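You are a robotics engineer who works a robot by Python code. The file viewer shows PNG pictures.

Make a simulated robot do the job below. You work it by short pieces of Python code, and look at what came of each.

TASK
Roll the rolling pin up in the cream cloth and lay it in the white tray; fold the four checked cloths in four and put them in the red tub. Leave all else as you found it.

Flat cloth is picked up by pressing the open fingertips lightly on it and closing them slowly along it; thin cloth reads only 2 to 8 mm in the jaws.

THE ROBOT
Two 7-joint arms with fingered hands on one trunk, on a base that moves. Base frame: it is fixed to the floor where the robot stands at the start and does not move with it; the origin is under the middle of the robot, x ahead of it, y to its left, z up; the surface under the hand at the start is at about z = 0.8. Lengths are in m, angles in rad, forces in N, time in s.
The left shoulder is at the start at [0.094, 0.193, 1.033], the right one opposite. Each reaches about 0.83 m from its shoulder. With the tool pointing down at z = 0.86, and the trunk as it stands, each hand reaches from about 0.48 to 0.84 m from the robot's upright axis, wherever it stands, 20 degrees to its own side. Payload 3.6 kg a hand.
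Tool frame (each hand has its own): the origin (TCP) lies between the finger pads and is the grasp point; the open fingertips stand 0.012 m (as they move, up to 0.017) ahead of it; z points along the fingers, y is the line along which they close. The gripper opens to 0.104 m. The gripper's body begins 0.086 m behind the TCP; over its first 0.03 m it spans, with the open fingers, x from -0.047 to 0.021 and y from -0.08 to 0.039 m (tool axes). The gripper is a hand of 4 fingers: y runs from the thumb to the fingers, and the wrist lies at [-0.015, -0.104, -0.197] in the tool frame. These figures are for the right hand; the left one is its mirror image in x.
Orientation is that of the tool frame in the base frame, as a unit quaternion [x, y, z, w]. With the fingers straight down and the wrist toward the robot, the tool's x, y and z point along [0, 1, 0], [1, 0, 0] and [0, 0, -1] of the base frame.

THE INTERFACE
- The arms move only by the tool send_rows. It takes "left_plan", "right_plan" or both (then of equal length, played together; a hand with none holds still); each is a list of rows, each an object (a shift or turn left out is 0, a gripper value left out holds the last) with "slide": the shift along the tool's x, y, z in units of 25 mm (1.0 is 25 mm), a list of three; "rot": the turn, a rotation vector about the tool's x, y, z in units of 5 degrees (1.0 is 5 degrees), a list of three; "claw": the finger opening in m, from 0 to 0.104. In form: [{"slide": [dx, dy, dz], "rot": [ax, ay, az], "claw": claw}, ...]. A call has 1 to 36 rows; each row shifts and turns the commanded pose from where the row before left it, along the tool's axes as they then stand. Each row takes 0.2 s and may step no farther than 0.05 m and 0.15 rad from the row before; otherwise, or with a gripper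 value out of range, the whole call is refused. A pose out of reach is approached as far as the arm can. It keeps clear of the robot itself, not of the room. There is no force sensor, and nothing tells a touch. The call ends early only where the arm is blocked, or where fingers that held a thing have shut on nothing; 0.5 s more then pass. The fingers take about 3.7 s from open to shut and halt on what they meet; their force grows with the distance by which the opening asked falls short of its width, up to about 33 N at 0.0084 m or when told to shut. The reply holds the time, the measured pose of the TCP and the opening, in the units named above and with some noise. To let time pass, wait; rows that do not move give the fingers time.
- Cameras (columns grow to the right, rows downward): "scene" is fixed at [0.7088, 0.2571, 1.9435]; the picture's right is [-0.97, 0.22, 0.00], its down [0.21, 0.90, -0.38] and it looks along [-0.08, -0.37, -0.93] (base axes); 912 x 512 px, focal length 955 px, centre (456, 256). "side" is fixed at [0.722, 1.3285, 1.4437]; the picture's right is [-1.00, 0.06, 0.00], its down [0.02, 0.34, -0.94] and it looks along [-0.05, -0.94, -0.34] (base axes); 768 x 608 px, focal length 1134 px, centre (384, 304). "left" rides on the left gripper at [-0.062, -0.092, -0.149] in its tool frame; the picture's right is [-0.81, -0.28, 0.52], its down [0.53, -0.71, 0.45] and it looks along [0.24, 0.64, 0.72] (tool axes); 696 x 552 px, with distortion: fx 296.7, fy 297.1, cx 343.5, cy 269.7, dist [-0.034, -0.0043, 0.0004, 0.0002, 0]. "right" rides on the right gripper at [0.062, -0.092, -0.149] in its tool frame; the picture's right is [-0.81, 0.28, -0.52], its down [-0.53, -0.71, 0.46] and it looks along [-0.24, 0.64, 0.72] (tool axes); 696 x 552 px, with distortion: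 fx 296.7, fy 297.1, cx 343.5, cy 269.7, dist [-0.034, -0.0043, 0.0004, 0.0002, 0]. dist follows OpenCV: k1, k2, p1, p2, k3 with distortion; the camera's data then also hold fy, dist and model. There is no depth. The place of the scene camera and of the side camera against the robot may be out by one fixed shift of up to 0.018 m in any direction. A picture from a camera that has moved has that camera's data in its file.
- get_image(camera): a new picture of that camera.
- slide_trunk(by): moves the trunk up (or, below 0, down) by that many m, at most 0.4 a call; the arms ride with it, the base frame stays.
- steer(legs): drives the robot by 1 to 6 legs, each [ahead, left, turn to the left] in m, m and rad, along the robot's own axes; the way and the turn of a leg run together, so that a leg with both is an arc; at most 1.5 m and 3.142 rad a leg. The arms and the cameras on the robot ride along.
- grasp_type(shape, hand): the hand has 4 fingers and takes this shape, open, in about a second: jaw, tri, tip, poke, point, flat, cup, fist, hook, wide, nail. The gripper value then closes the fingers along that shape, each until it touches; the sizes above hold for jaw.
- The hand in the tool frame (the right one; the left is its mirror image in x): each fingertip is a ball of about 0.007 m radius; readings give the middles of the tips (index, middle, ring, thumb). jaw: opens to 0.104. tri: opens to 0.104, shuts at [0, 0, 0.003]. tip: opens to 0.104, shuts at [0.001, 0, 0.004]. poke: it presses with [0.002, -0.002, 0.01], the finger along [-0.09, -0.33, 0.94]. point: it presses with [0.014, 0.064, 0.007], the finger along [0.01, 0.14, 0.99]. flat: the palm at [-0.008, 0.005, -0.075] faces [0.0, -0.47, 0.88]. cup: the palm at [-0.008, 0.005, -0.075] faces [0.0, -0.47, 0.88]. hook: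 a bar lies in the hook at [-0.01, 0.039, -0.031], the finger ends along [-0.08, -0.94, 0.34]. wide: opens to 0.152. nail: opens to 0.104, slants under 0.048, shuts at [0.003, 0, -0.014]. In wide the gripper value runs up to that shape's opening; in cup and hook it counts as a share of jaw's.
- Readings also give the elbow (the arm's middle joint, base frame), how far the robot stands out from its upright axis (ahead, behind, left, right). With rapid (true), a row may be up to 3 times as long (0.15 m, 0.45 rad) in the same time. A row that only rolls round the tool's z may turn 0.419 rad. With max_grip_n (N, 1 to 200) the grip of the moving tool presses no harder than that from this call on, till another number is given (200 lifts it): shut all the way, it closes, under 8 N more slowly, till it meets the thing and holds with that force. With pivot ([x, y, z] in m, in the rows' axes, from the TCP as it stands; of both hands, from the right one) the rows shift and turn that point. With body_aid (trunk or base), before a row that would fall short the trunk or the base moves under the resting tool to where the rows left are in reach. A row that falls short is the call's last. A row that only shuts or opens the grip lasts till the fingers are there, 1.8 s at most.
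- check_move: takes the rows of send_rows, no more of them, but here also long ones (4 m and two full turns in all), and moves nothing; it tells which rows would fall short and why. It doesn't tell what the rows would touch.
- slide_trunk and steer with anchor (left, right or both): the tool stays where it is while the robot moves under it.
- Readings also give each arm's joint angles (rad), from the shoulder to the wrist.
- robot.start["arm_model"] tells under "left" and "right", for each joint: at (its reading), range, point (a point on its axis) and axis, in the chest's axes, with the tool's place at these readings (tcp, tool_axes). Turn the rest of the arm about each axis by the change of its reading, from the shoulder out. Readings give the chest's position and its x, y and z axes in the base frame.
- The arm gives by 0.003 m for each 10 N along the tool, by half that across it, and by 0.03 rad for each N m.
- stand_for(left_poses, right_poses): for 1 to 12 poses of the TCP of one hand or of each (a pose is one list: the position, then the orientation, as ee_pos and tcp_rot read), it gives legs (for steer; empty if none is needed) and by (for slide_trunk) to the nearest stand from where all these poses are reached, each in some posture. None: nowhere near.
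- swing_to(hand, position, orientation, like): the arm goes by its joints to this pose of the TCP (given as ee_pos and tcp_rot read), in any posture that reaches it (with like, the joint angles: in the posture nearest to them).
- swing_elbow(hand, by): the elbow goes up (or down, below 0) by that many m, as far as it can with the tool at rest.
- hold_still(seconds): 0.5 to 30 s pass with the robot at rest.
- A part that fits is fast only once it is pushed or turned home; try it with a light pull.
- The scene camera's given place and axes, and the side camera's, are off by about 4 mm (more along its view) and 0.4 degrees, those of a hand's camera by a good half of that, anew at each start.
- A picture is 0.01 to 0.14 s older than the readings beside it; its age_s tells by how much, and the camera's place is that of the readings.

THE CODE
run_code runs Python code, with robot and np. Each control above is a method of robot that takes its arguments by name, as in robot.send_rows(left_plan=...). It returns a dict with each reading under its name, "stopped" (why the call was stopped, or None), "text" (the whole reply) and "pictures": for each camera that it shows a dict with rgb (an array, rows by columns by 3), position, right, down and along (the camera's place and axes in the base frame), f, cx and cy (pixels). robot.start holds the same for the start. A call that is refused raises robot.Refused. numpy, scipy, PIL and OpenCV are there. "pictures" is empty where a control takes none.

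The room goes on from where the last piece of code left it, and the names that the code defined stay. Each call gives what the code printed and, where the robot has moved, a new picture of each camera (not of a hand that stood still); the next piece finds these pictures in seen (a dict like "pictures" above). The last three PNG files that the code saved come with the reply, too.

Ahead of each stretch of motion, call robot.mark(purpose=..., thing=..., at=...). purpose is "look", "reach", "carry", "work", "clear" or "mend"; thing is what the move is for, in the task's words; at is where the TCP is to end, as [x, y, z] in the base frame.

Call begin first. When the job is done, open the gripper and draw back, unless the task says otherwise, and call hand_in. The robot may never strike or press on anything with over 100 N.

Request:
begin()

```text
The code runs in /workdir/runs/start0.
time: 0.0
left_ee_pos: [0.5108, 0.1679, 0.9586]
left_tcp_rot: [0.708, 0.706, 0.0, 0.001]
left_width: 0.1036
left_shape: jaw
left_fingertips: [[-0.0057, 0.0577, 0.0025], [0.0116, 0.0587, 0.0045], [0.0281, 0.0602, 0.0], [0.0003, -0.0592, 0.002]]
left_joint angles: [2.162, 0.927, -1.077, 2.157, 1.197, -1.714, 1.101]
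left_elbow: [0.302, 0.427, 1.038]
right_ee_pos: [0.5039, -0.2327, 0.9806]
right_tcp_rot: [0.707, 0.707, 0.0, 0.0]
right_width: 0.1036
right_shape: jaw
right_fingertips: [[0.0058, 0.0575, 0.0034], [-0.0107, 0.0588, 0.0039], [-0.0276, 0.0591, 0.0005], [0.0009, -0.0594, 0.002]]
right_joint angles: [2.098, 1.082, -0.916, 2.129, -1.868, 1.714, -2.229]
right_elbow: [0.262, -0.457, 1.033]
trunk travel left (down, up): [-0.261, 0.276]
robot x, y, heading: [-0.0018, 0.001, -0.001]
stands out: [0.59, 0.29, 0.5, 0.53]
chest position: [0.0777, -0.0, 1.0448]
chest axes: [[0.8069, 0.0, -0.5907], [0.0, 1.0, 0.0], [0.5907, 0.0, 0.8069]]
at 0 s; pictures: scene, right, left, side
```

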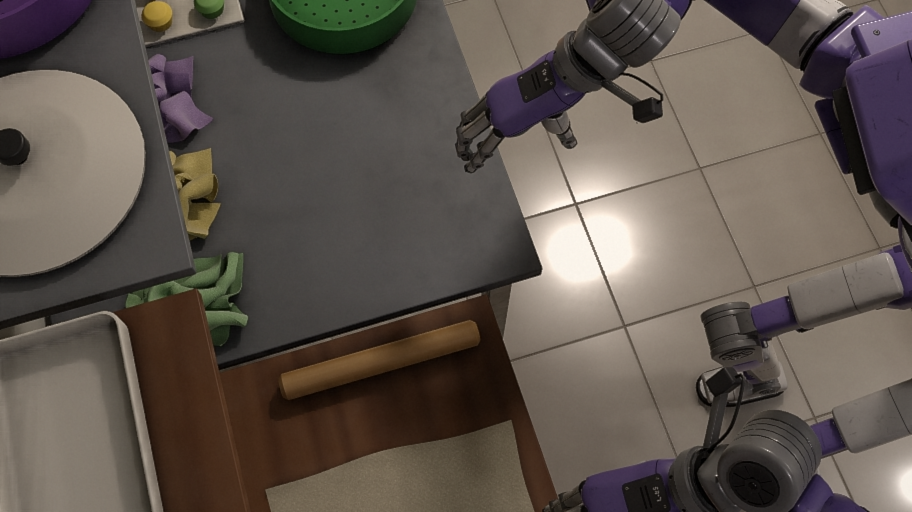

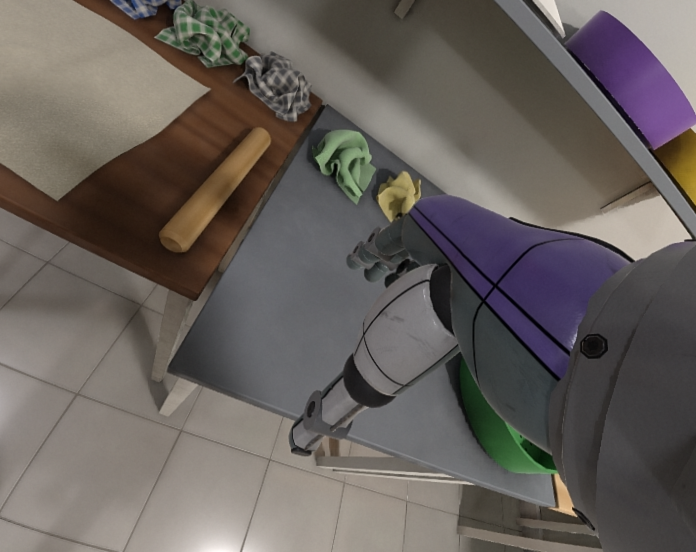

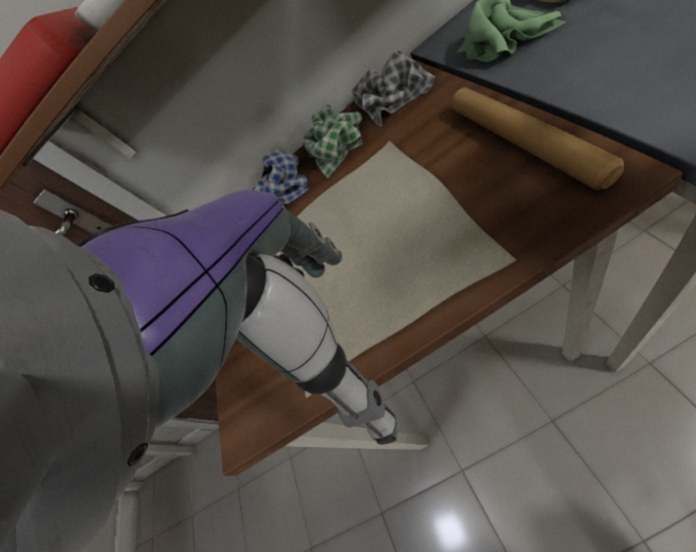

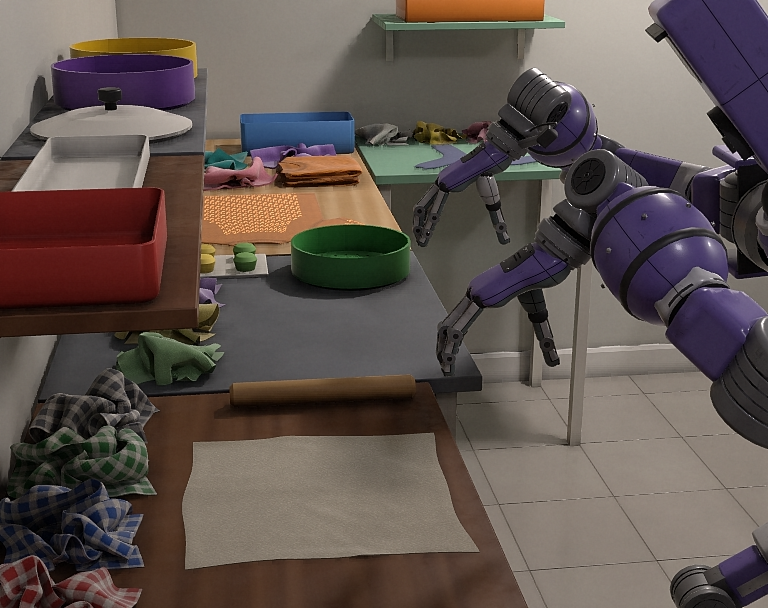

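```python
import numpy as np, cv2, json, os
from PIL import Image
print(robot.start.keys())
print(robot.start['arm_model'])
for k,v in robot.start['pictures'].items():
    print(k,{a:(b if a!='rgb' else b.shape) for a,b in v.items()})
print(os.getcwd(), os.listdir('.'))
print([m for m in dir(robot) if not m.startswith('_')])
def save(name,rgb,s=2,box=None):
    a=rgb
    if box is not None: a=a[box[1]:box[3],box[0]:box[2]]
    a=cv2.resize(np.ascontiguousarray(a),None,fx=s,fy=s,interpolation=cv2.INTER_CUBIC)
    Image.fromarray(a).save(name)
P0=robot.start['pictures']
save('a.png',P0['scene']['rgb']);save('b.png',P0['side']['rgb']);save('c.png',P0['left']['rgb'])
```

```text
dict_keys(['stopped', 'text', 'time', 'left_ee_pos', 'left_tcp_rot', 'left_width', 'left_shape', 'left_fingertips', 'left_joint angles', 'left_elbow', 'right_ee_pos', 'right_tcp_rot', 'right_width', 'right_shape', 'right_fingertips', 'right_joint angles', 'right_elbow', 'trunk travel left (down, up)', 'robot x, y, heading', 'stands out', 'chest position', 'chest axes', 'pictures', 'arm_model'])
{'left': {'at': [2.16211, 0.92625, -1.07669, 2.1567, 1.19712, -1.71391, 1.10148], 'range': [[-1.15192, 2.96706], [-0.40143, 2.56563], [-2.56563, 2.56563], [0.03491, 2.51327], [-2.86234, 2.86234], [-2.00713, 2.00713], [-3.00197, 3.00197]], 'point': [[0.02, 0.1246, 0.0], [0.02, 0.1926, 0.0], [0.0667, 0.2674, 0.0314], [0.185, 0.4266, 0.1274], [0.2014, 0.3561, 0.1915], [0.1995, 0.1832, 0.2835], [0.2522, 0.1831, 0.2677]], 'axis': [[0.0, -1.0, 0.0], [-0.5575, 0.0, 0.8302], [-0.4988, -0.7993, -0.335], [0.8055, -0.285, -0.5195], [0.0093, 0.8828, -0.4697], [-0.2575, -0.4518, -0.8541], [-0.9577, 0.0017, 0.2879]], 'slides': [False, False, False, False, False, False, False], 'tcp': [0.4004, 0.1679, 0.1863], 'tool_axes':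 [[0.0017, 1.0, 0.0], [0.8062, -0.0014, 0.5916], [0.5916, -0.001, -0.8062]]}, 'right': {'at': [2.09789, 1.0821, -0.91595, 2.1286, -1.8668, 1.71339, -2.22879], 'range': [[-1.15192, 2.96706], [-0.40143, 2.56563], [-2.56563, 2.56563], [0.03491, 2.51327], [-2.86234, 2.86234], [-2.00713, 2.00713], [-3.00197, 3.00197]], 'point': [[0.02, -0.1246, 0.0], [0.02, -0.1926, 0.0], [0.058, -0.2753, 0.0221], [0.1553, -0.4572, 0.0993], [0.1735, -0.4011, 0.1759], [0.1811, -0.2477, 0.2974], [0.2338, -0.2477, 0.2815]], 'axis': [[0.0, -1.0, 0.0], [0.503, 0.0, -0.8643], [0.4058, -0.8829, 0.2362], [-0.8637, -0.286, 0.4149], [0.0387, 0.7833, 0.6205], [-0.2286, 0.6114, -0.7575], [0.9574, 0.0, -0.2889]], 'slides': [False, False, False, False, False, False, False], 'tcp': [0.3819, -0.2327, 0.1999], 'tool_axes': [[-0.0001, 1.0, -0.0002], [0.8069, 0.0002, 0.5907], [0.5907, -0.0001, -0.8069]]}}
scene {'position': array([0.7088, 0.2571, 1.9435]), 'right': array([-0.9749,  0.2224,  0.    ]), 'down': array([ 0.206 ,  0.9029, -0.3772]), 'along': array([-0.0839, -0.3678, -0.9261]), 'f': 955.4, 'cx': 456.0, 'cy': 256.0, 'age_s': 0.05, 'rgb': (512, 912, 3)}
right {'position': array([ 0.4113, -0.172 ,  1.1295]), 'right': array([ 0.2751, -0.8104,  0.5173]), 'down': array([-0.7132, -0.5329, -0.4554]), 'along': array([ 0.6447, -0.2436, -0.7246]), 'f': 296.7, 'cx': 343.5, 'cy': 269.7, 'fy': 297.1, 'dist': array([-0.034 , -0.0043,  0.0004,  0.0002,  0.    ]), 'model': 'radial', 'age_s': 0.021, 'rgb': (552, 696, 3)}
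left {'position': array([0.419 , 0.1064, 1.1072]), 'right': array([-0.2754, -0.8106, -0.5168]), 'down': array([-0.7124,  0.533 , -0.4566]), 'along': array([ 0.6455,  0.2424, -0.7243]), 'f': 296.7, 'cx': 343.5, 'cy': 269.7, 'fy': 297.1, 'dist': array([-0.034 , -0.0043,  0.0004,  0.0002,  0.    ]), 'model': 'radial', 'age_s': 0.019, 'rgb': (552, 696, 3)}
side {'position': array([0.722 , 1.3285, 1.4437]), 'right': array([-0.9984,  0.0561,  0.    ]), 'down': array([ 0.0189,  0.3358, -0.9417]), 'along': array([-0.0528, -0.9403, -0.3363]), 'f': 1134.5, 'cx': 384.0, 'cy': 304.0, 'age_s': 0.1, 'rgb': (608, 768, 3)}
/workdir/runs/start0 ['now.json', '.link', '.new', '.mark', '.shown', 'printed.txt', 'pics']
['Refused', 'start']
at 0 s; pictures: a.png, b.png, c.png
```

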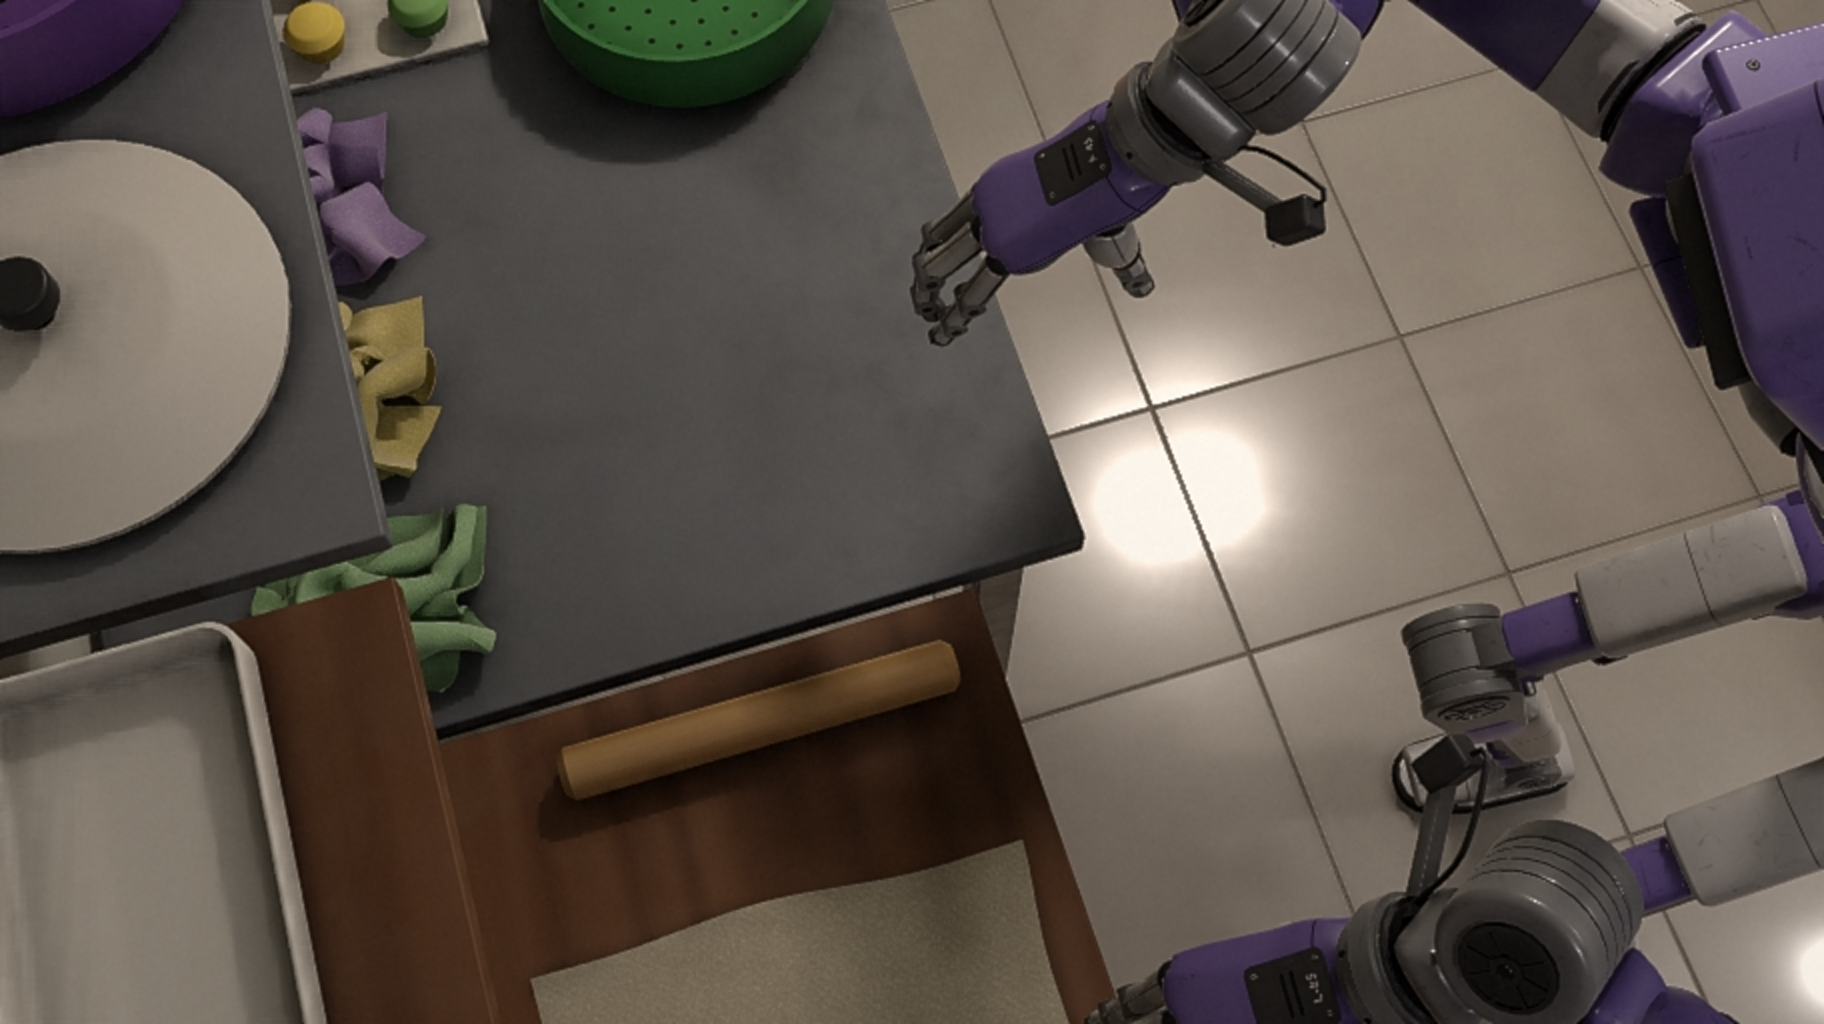

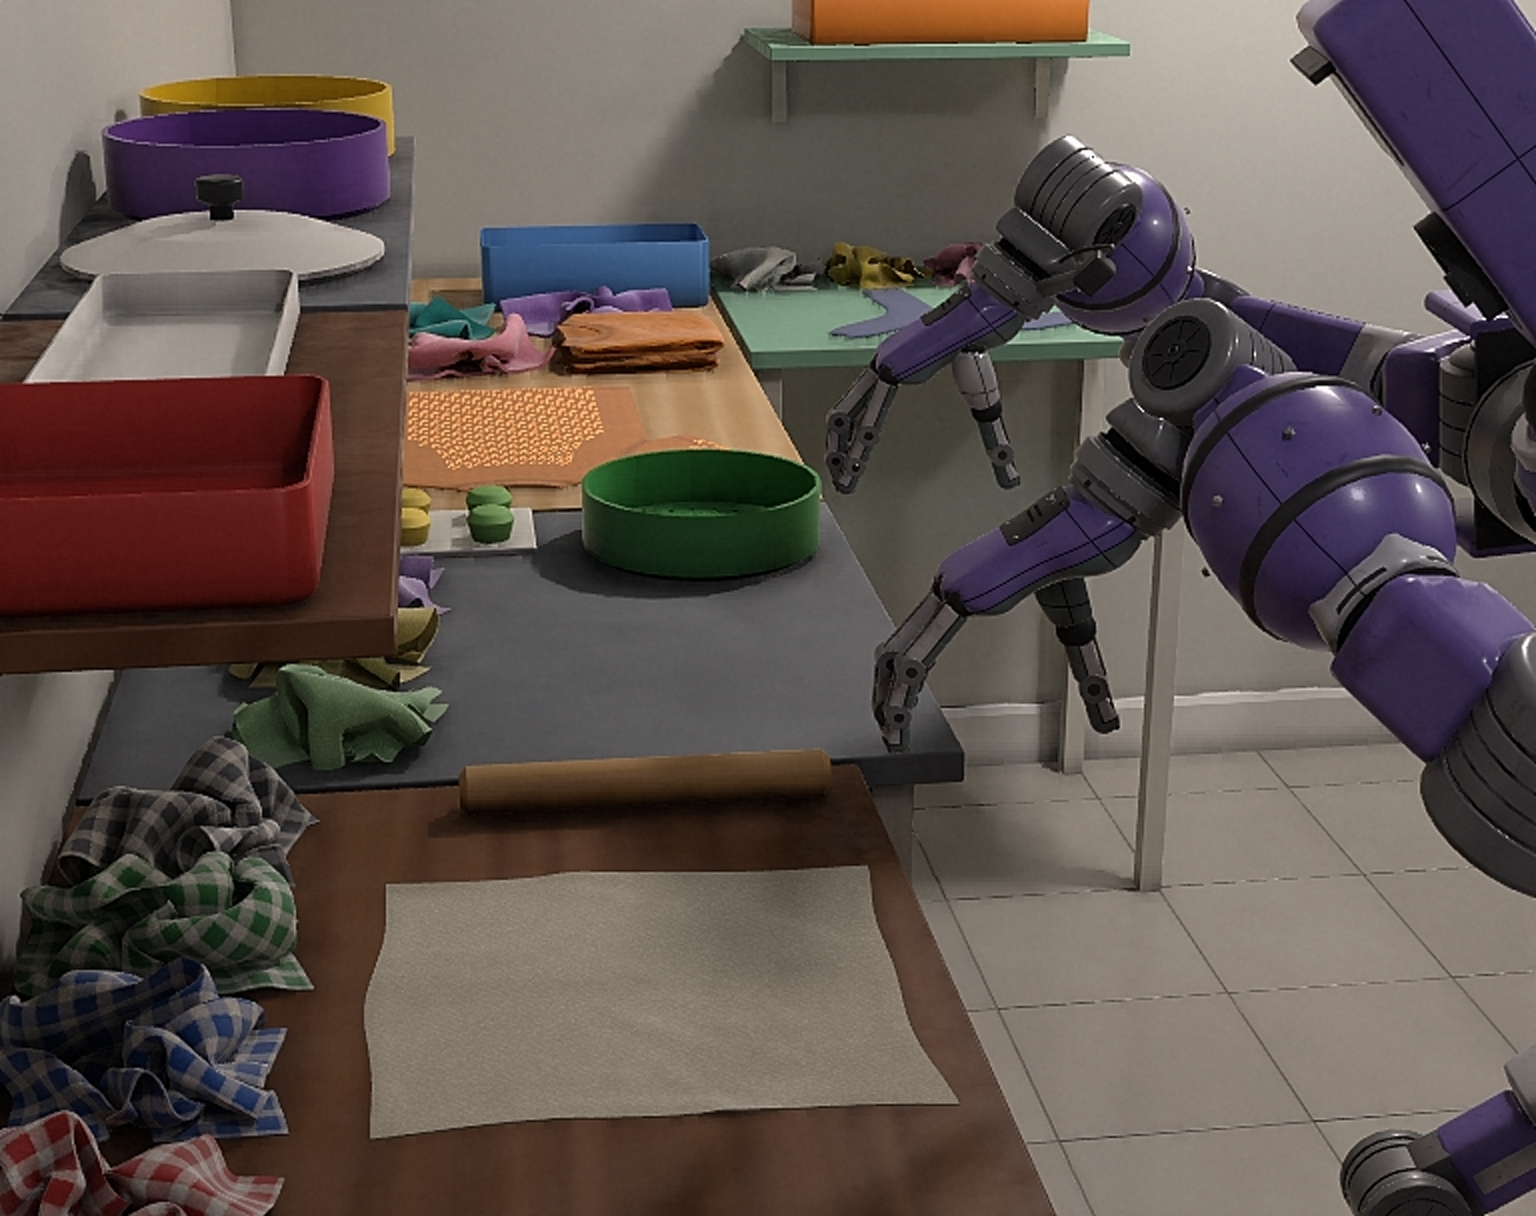

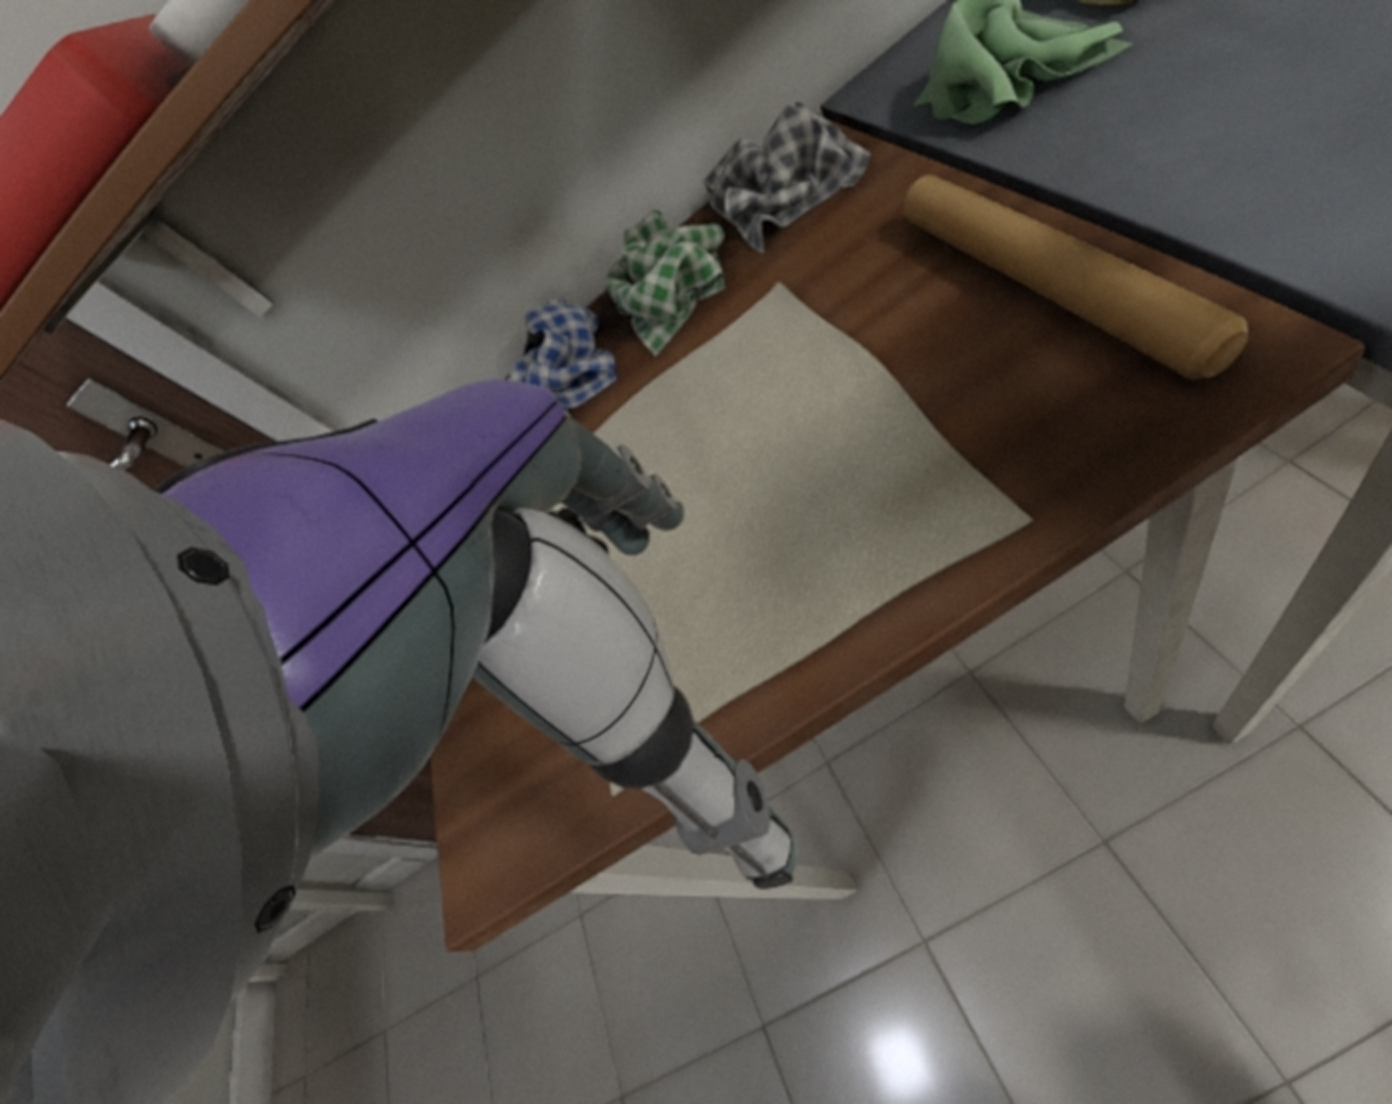

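```python
from scipy.spatial.transform import Rotation as Rot, Slerp
np.set_printoptions(precision=4,suppress=True,linewidth=160)
def Kd(c):
    K=np.array([[c['f'],0,c['cx']],[0,c.get('fy',c['f']),c['cy']],[0,0,1.]])
    d=np.array(c['dist'],float) if 'dist' in c else np.zeros(5)
    return K,d
def Rc(c):
    R=np.array([c['right'],c['down'],c['along']],float)
    u,s,vt=np.linalg.svd(R); return u@vt
def ray(c,uv):
    K,d=Kd(c)
    p=cv2.undistortPointsIter(np.array([[uv]],float),K,d,None,None,(cv2.TERM_CRITERIA_COUNT|cv2.TERM_CRITERIA_EPS,50,1e-9))[0,0]
    v=Rc(c).T@np.array([p[0],p[1],1.]); return np.array(c['position'],float),v/np.linalg.norm(v)
def proj(c,P):
    P=np.atleast_2d(np.array(P,float)); K,d=Kd(c)
    q=(P-np.array(c['position']))@Rc(c).T
    x=q[:,0]/q[:,2];y=q[:,1]/q[:,2];r2=x*x+y*y
    f=1+d[0]*r2+d[1]*r2*r2
    xd=x*f+2*d[2]*x*y+d[3]*(r2+2*x*x); yd=y*f+d[2]*(r2+2*y*y)+2*d[3]*x*y
    uv=np.stack([K[0,0]*xd+K[0,2],K[1,1]*yd+K[1,2]],1)
    uv[(q[:,2]<0.01)|(r2>3.5)]=-1e4
    return uv
def onz(c,uv,z):
    o,v=ray(c,uv); return o+v*(z-o[2])/v[2]
def tri(*obs):
    A=np.zeros((3,3));b=np.zeros(3);rs=[]
    for c,uv in obs:
        o,v=ray(c,uv);M=np.eye(3)-np.outer(v,v);A+=M;b+=M@o;rs.append((o,M))
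    p=np.linalg.solve(A,b)
    return p,np.array([np.linalg.norm(M@(p-o)) for o,M in rs])
def ortho(c,z,xr=(0.45,1.15),yr=(-0.2,0.85),res=0.001,grid=0.05):
    xs=np.arange(xr[1],xr[0],-res);ys=np.arange(yr[1],yr[0],-res)
    X,Y=np.meshgrid(xs,ys,indexing='ij')
    uv=proj(c,np.stack([X.ravel(),Y.ravel(),np.full(X.size,z)],1)).astype(np.float32)
    im=cv2.remap(np.ascontiguousarray(c['rgb']),uv[:,0].reshape(X.shape),uv[:,1].reshape(X.shape),cv2.INTER_CUBIC)
    if grid:
        ov=im.copy()
        for x in np.arange(np.ceil(xr[0]/grid)*grid,xr[1],grid):
            r=int(round((xr[1]-x)/res));cv2.line(ov,(0,r),(im.shape[1],r),(0,255,255),1)
        for y in np.arange(np.ceil(yr[0]/grid)*grid,yr[1],grid):
            r=int(round((yr[1]-y)/res));cv2.line(ov,(r,0),(r,im.shape[0]),(0,255,255),1)
        im=cv2.addWeighted(ov,0.25,im,0.75,0)
        for x in np.arange(np.ceil(xr[0]/grid)*grid,xr[1],grid):
            r=int(round((xr[1]-x)/res));cv2.putText(im,'%.2f'%x,(2,r-2),0,0.4,(255,255,0),1)
        for y in np.arange(np.ceil(yr[0]/grid)*grid,yr[1],grid):
            r=int(round((yr[1]-y)/res));cv2.putText(im,'%.2f'%y,(r+2,12),0,0.4,(255,255,0),1)
    return im
sc,sd,L,R_=P0['scene'],P0['side'],P0['left'],P0['right']
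print('cloth near-right',tri((sc,(511.5,420.5)),(sd,(434,433)),(L,(516,260)),(R_,(57,200))))
print('cloth far-right',tri((sc,(265.5,489)),(sd,(193,442)),(L,(390,141.5)),(R_,(210,89))))
print('table corner',tri((sc,(488,293)),(sd,(430,382.5)),(L,(682,173))))
print('grey table corner',tri((sc,(541,269)),(sd,(481,370)),(R_,(168,368))))
print('pin near',tri((sc,(477,333)),(sd,(415,387)),(L,(612,174)),(R_,(172,242))))
print('pin far',tri((sc,(283,386)),(sd,(231,394)),(L,(456,98)),(R_,(262,136))))
print('shelf corner',tri((sc,(197,290)),(sd,(203,155))))
print('tray corner',tri((sc,(116,315)),(sd,(147,136))))
```

```text
cloth near-right (array([0.5793, 0.0291, 0.7983]), array([0.0084, 0.0072, 0.0051, 0.0106]))
cloth far-right (array([0.8848, 0.0465, 0.8018]), array([0.0061, 0.0063, 0.004 , 0.0085]))
table corner (array([ 0.5723, -0.1419,  0.7935]), array([0.0039, 0.0047, 0.0063]))
grey table corner (array([ 0.4933, -0.156 ,  0.8032]), array([0.01  , 0.0086, 0.0161]))
pin near (array([ 0.5968, -0.0856,  0.8128]), array([0.0071, 0.005 , 0.0044, 0.0087]))
pin far (array([ 0.8461, -0.0675,  0.8158]), array([0.0046, 0.0051, 0.0026, 0.0075]))
shelf corner (array([ 0.8692, -0.0807,  1.142 ]), array([0.0003, 0.0003]))
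tray corner (array([ 0.9338, -0.0614,  1.1705]), array([0.0004, 0.0004]))
at 0 s; pictures: none, as the robot has not moved
```

```python
def crops(items,name,half=20,s=8,cols=4):
    tiles=[]
    for c,uv,lab in items:
        u,v=uv
        M=np.array([[s,0,(half-u)*s],[0,s,(half-v)*s]],float)
        t=cv2.warpAffine(np.ascontiguousarray(c['rgb']),M,(2*half*s,2*half*s),flags=cv2.INTER_CUBIC)
        t=np.clip(t.astype(float)*1.4,0,255).astype(np.uint8)
        m=half*s
        cv2.line(t,(m-14,m),(m-5,m),(255,0,0),1);cv2.line(t,(m+5,m),(m+14,m),(255,0,0),1)
        cv2.line(t,(m,m-14),(m,m-5),(255,0,0),1);cv2.line(t,(m,m+5),(m,m+14),(255,0,0),1)
        cv2.putText(t,'%s %.1f,%.1f'%(lab,u,v),(3,14),0,0.5,(255,255,0),1)
        tiles.append(t)
    while len(tiles)%cols: tiles.append(np.zeros_like(tiles[0]))
    Image.fromarray(np.vstack([np.hstack(tiles[i:i+cols]) for i in range(0,len(tiles),cols)])).save(name)
crops([(sc,(511.5,420.5),'sc'),(sd,(434,433),'sd'),(L,(516,260),'L'),(R_,(57,200),'R'),
(sc,(265.5,489),'sc'),(sd,(193,442),'sd'),(L,(390,141.5),'L'),(R_,(210,89),'R'),
(sc,(541,269),'sc'),(sd,(481,370),'sd'),(L,(682,173),'L'),(R_,(168,368),'R'),
(sc,(488,293),'sc'),(sd,(430,382.5),'sd'),(L,(411,54),'L'),(R_,(195,297),'R')],'a.png')
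save('b.png',R_['rgb'])
```

```text
at 0 s; pictures: a.png, b.png
```

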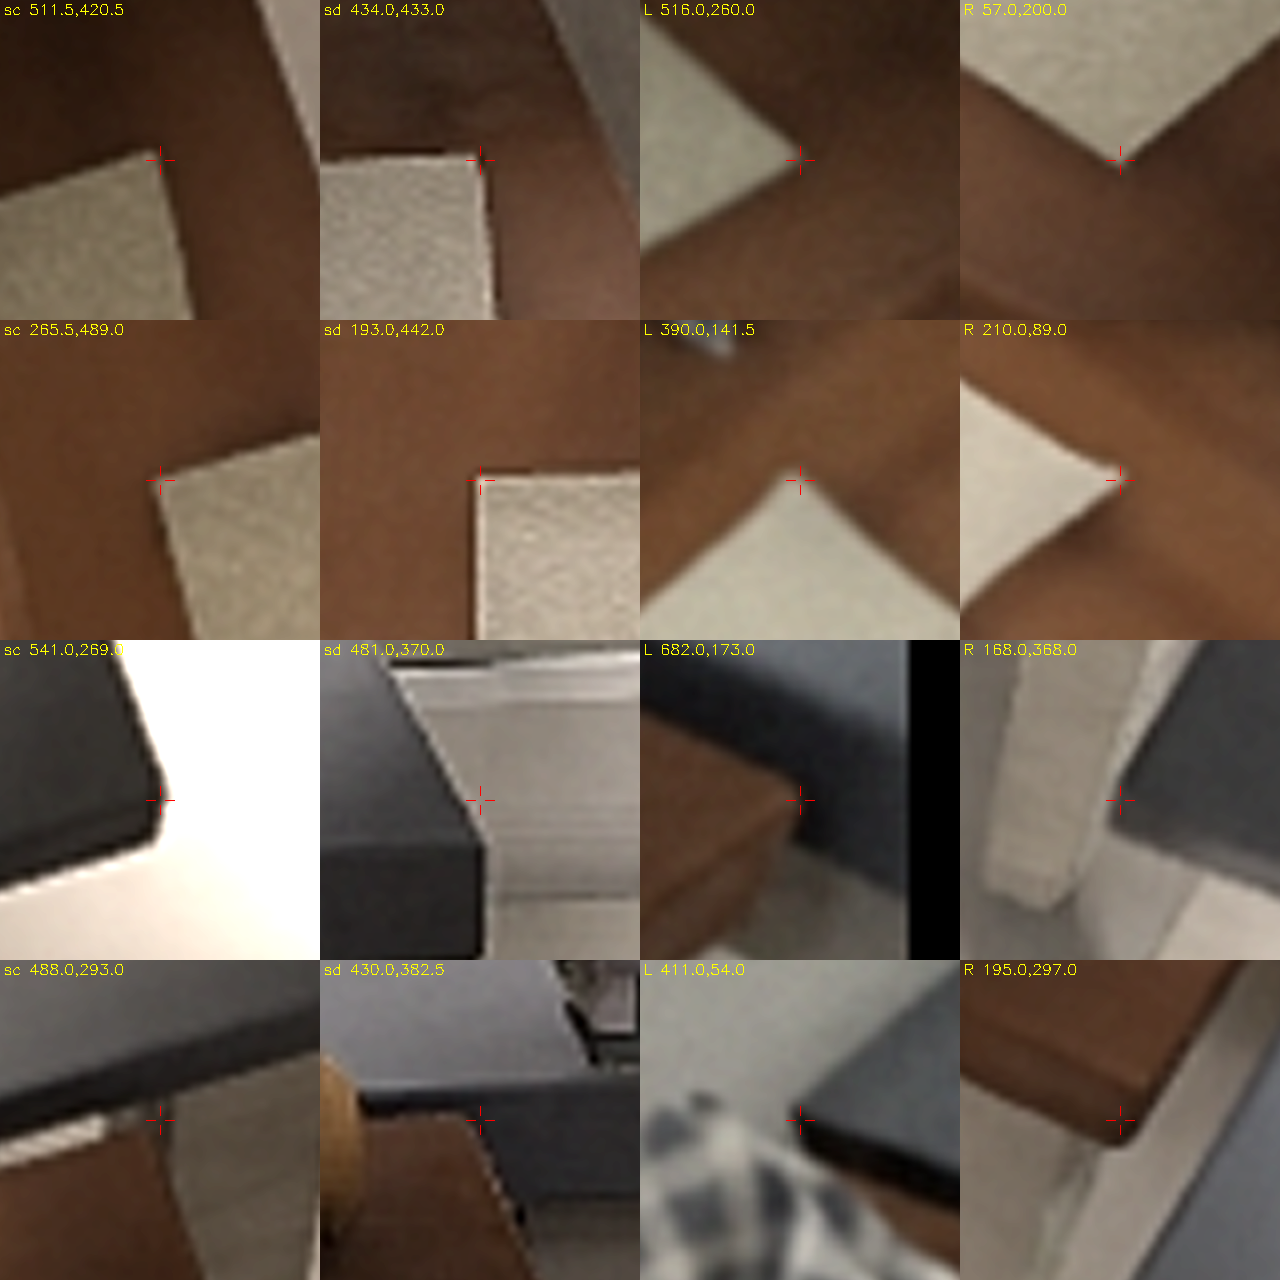

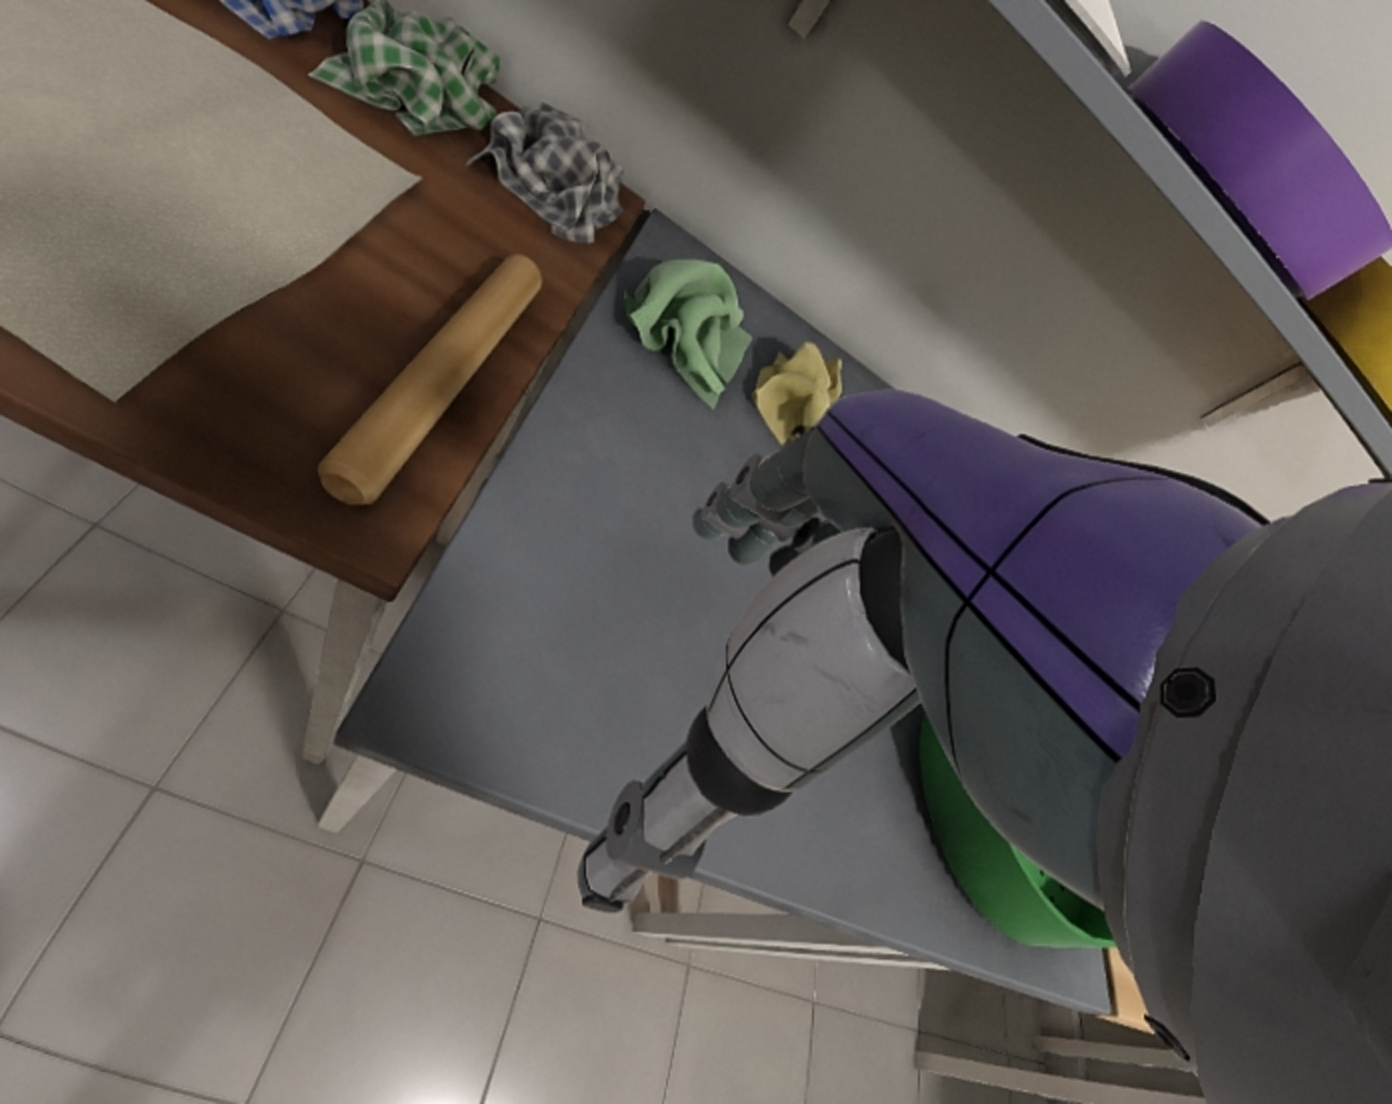

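```python
from scipy.optimize import least_squares
def corr(c,dp,dr):
    c2=dict(c); R=Rc(c); 
    # dp, dr in camera axes
    c2['position']=np.array(c['position'])+R.T@dp
    R2=Rot.from_rotvec(dr).as_matrix()@R
    c2['right'],c2['down'],c2['along']=R2
    return c2
def tips(r,h):
    R=Rot.from_quat(r[h+'_tcp_rot']).as_matrix()
    return np.array(r[h+'_ee_pos'])+np.array(r[h+'_fingertips'])@R.T
tl,tr=tips(robot.start,'left'),tips(robot.start,'right')
it=[]
for c,n in((sc,'sc'),(sd,'sd')):
    for t,m in((tl,'l'),(tr,'r')):
        for i in (0,3):
            uv=proj(c,t[i])[0]; it.append((c,uv,n+m+str(i)))
for c,t,n in((L,tl,'L'),(R_,tr,'R')):
    for i in (0,3):
        it.append((c,proj(c,t[i])[0],n+str(i)))
crops(it,'a.png')
```

```text
at 0 s; pictures: a.png
```

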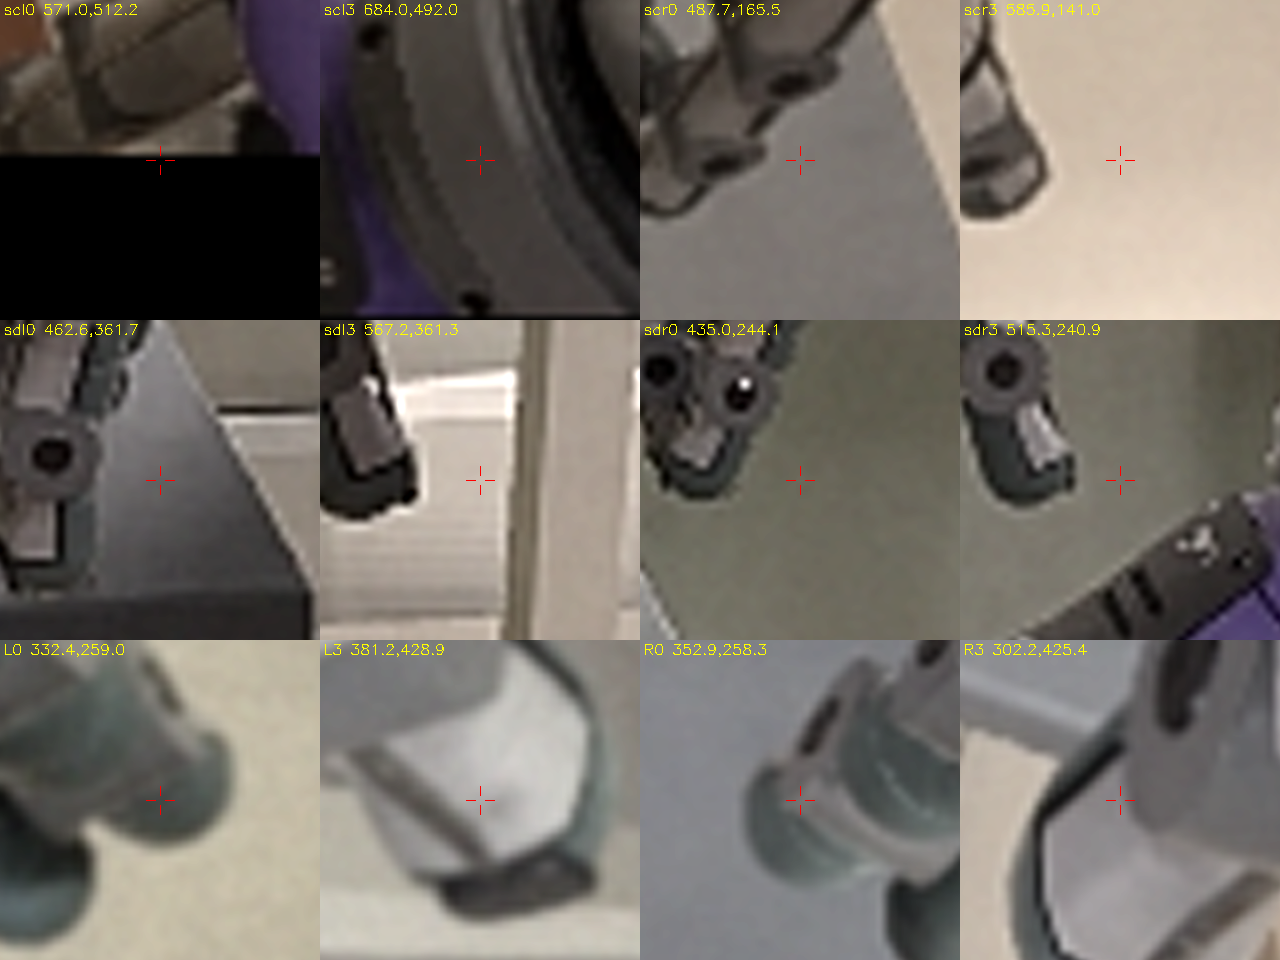

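```python
OBS=[ # list of points: list of (camname, camdict, uv)
 [('scene',sc,(510.8,419.4)),('side',sd,(433.5,432.2)),('left',L,(516.2,259.8)),('right',R_,(57,201))],
 [('scene',sc,(265,489)),('side',sd,(192.5,441.2)),('left',L,(389.3,140.2)),('right',R_,(211,88.6))],
 [('scene',sc,(542,267)),('side',sd,(481.3,375.5)),('right',R_,(166.5,371))],
 [('scene',sc,(487,292.5)),('side',sd,(428.6,381.6)),('left',L,(681.5,172)),('right',R_,(198.3,292.8))],
 [('left',L,(410,52.8)),('right',R_,(326,104.5))],
 [('left',L,(327.5,177)),('right',R_,(154,37.3)),('side',sd,(156.5,494.5))],
 [('scene',sc,(247.5,320)),('side',sd,(224,354)),('left',L,(565.5,21.5)),('right',R_,(356.5,203.5))],
]
OBS=OBS[:6]
KNOWN=[('scene',sc,(471,165.5),tr[0]),('scene',sc,(569.5,142),tr[3]),('side',sd,(422.5,241.5),tr[0]),('side',sd,(503.3,238.7),tr[3]),('side',sd,(552,360),tl[3]),
 ('left',L,(333.5,256.7),tl[0]),('right',R_,(354,260.5),tr[0])]
names=['scene','side','left','right']
def mk(x,n,c):
    i=names.index(n); c2=corr(c,x[3+6*i:6+6*i],x[6+6*i:9+6*i])
    if i<2: c2['position']=c2['position']+x[:3]
    return c2
def fitcal(OBS,KNOWN):
    p0=np.concatenate([tri(*[(c,uv) for n,c,uv in o])[0] for o in OBS])
    def res(x):
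        r=list(x[:3]/0.012)
        for i in range(4):
            k=1 if i<2 else 0.55
            r+=list(x[3+6*i:6+6*i]/(np.array([.0025,.0025,.005])*k))+list(x[6+6*i:9+6*i]/(0.005*k))
        for j,o in enumerate(OBS):
            for n,c,uv in o: r+=list((proj(mk(x,n,c),x[27+3*j:30+3*j])[0]-uv)/0.7)
        for n,c,uv,p in KNOWN: r+=list((proj(mk(x,n,c),p)[0]-uv)/(1.2 if n in names[:2] else 2))
        return np.array(r)
    s=least_squares(res,np.concatenate([np.zeros(27),p0]),x_scale=0.003)
    return s
s=fitcal(OBS,KNOWN);CAL=s.x[:27]
print(CAL[:3]);print(CAL[3:].reshape(4,6));print(s.x[27:].reshape(-1,3));print(s.fun[27:].round(1))
def cal(pics): return {n:mk(CAL,n,c) for n,c in pics.items()}
C0=cal(P0)
for n in ('left','side','scene','right'):
    Image.fromarray(ortho(C0[n],0.8)).save('o_%s.png'%n)
Image.fromarray(np.vstack([ortho(C0['left'],.8),ortho(C0['side'],.8)])).save('a.png')
Image.fromarray(np.vstack([ortho(C0['scene'],.8,yr=(-.7,.35)),ortho(C0['right'],.8,yr=(-.7,.35))])).save('b.png')
```

```text
[-0.0128  0.0033  0.0047]
[[ 0.0007  0.0001 -0.001   0.0009 -0.0041 -0.0005]
 [-0.0001 -0.0001  0.0007  0.004  -0.0028 -0.0022]
 [-0.0002  0.0011 -0.0022  0.0017 -0.0016 -0.0017]
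 [-0.0003 -0.0012  0.0039 -0.0033  0.0001  0.0011]]
[[ 0.5696  0.0301  0.8012]
 [ 0.8723  0.0473  0.8066]
 [ 0.4799 -0.1544  0.7968]
 [ 0.5603 -0.1345  0.8001]
 [ 1.0917 -0.1016  0.8016]
 [ 0.9016  0.1719  0.8028]]
[ 0.2 -0.8 -0.6  0.1 -0.4  0.1 -0.3  0.1 -0.4  0.1  0.4  0.1 -0.  -0.3 -0.2  0.1  1.3 -0.2  1.6  0.9  1.2 -1.3 -1.   0.8 -0.9 -0.8  0.5  0.  -0.9  0.8  0.4
  0.4  0.3 -0.5  0.1  0.2 -0.2  0.2 -0.2 -0.2  0.4  0.6 -0.3 -0.2  0.   0.5 -0.5  0.   0.  -0.4 -0.6  0.2 -0.2  0.1]
at 0 s; pictures: o_right.png, a.png, b.png
```

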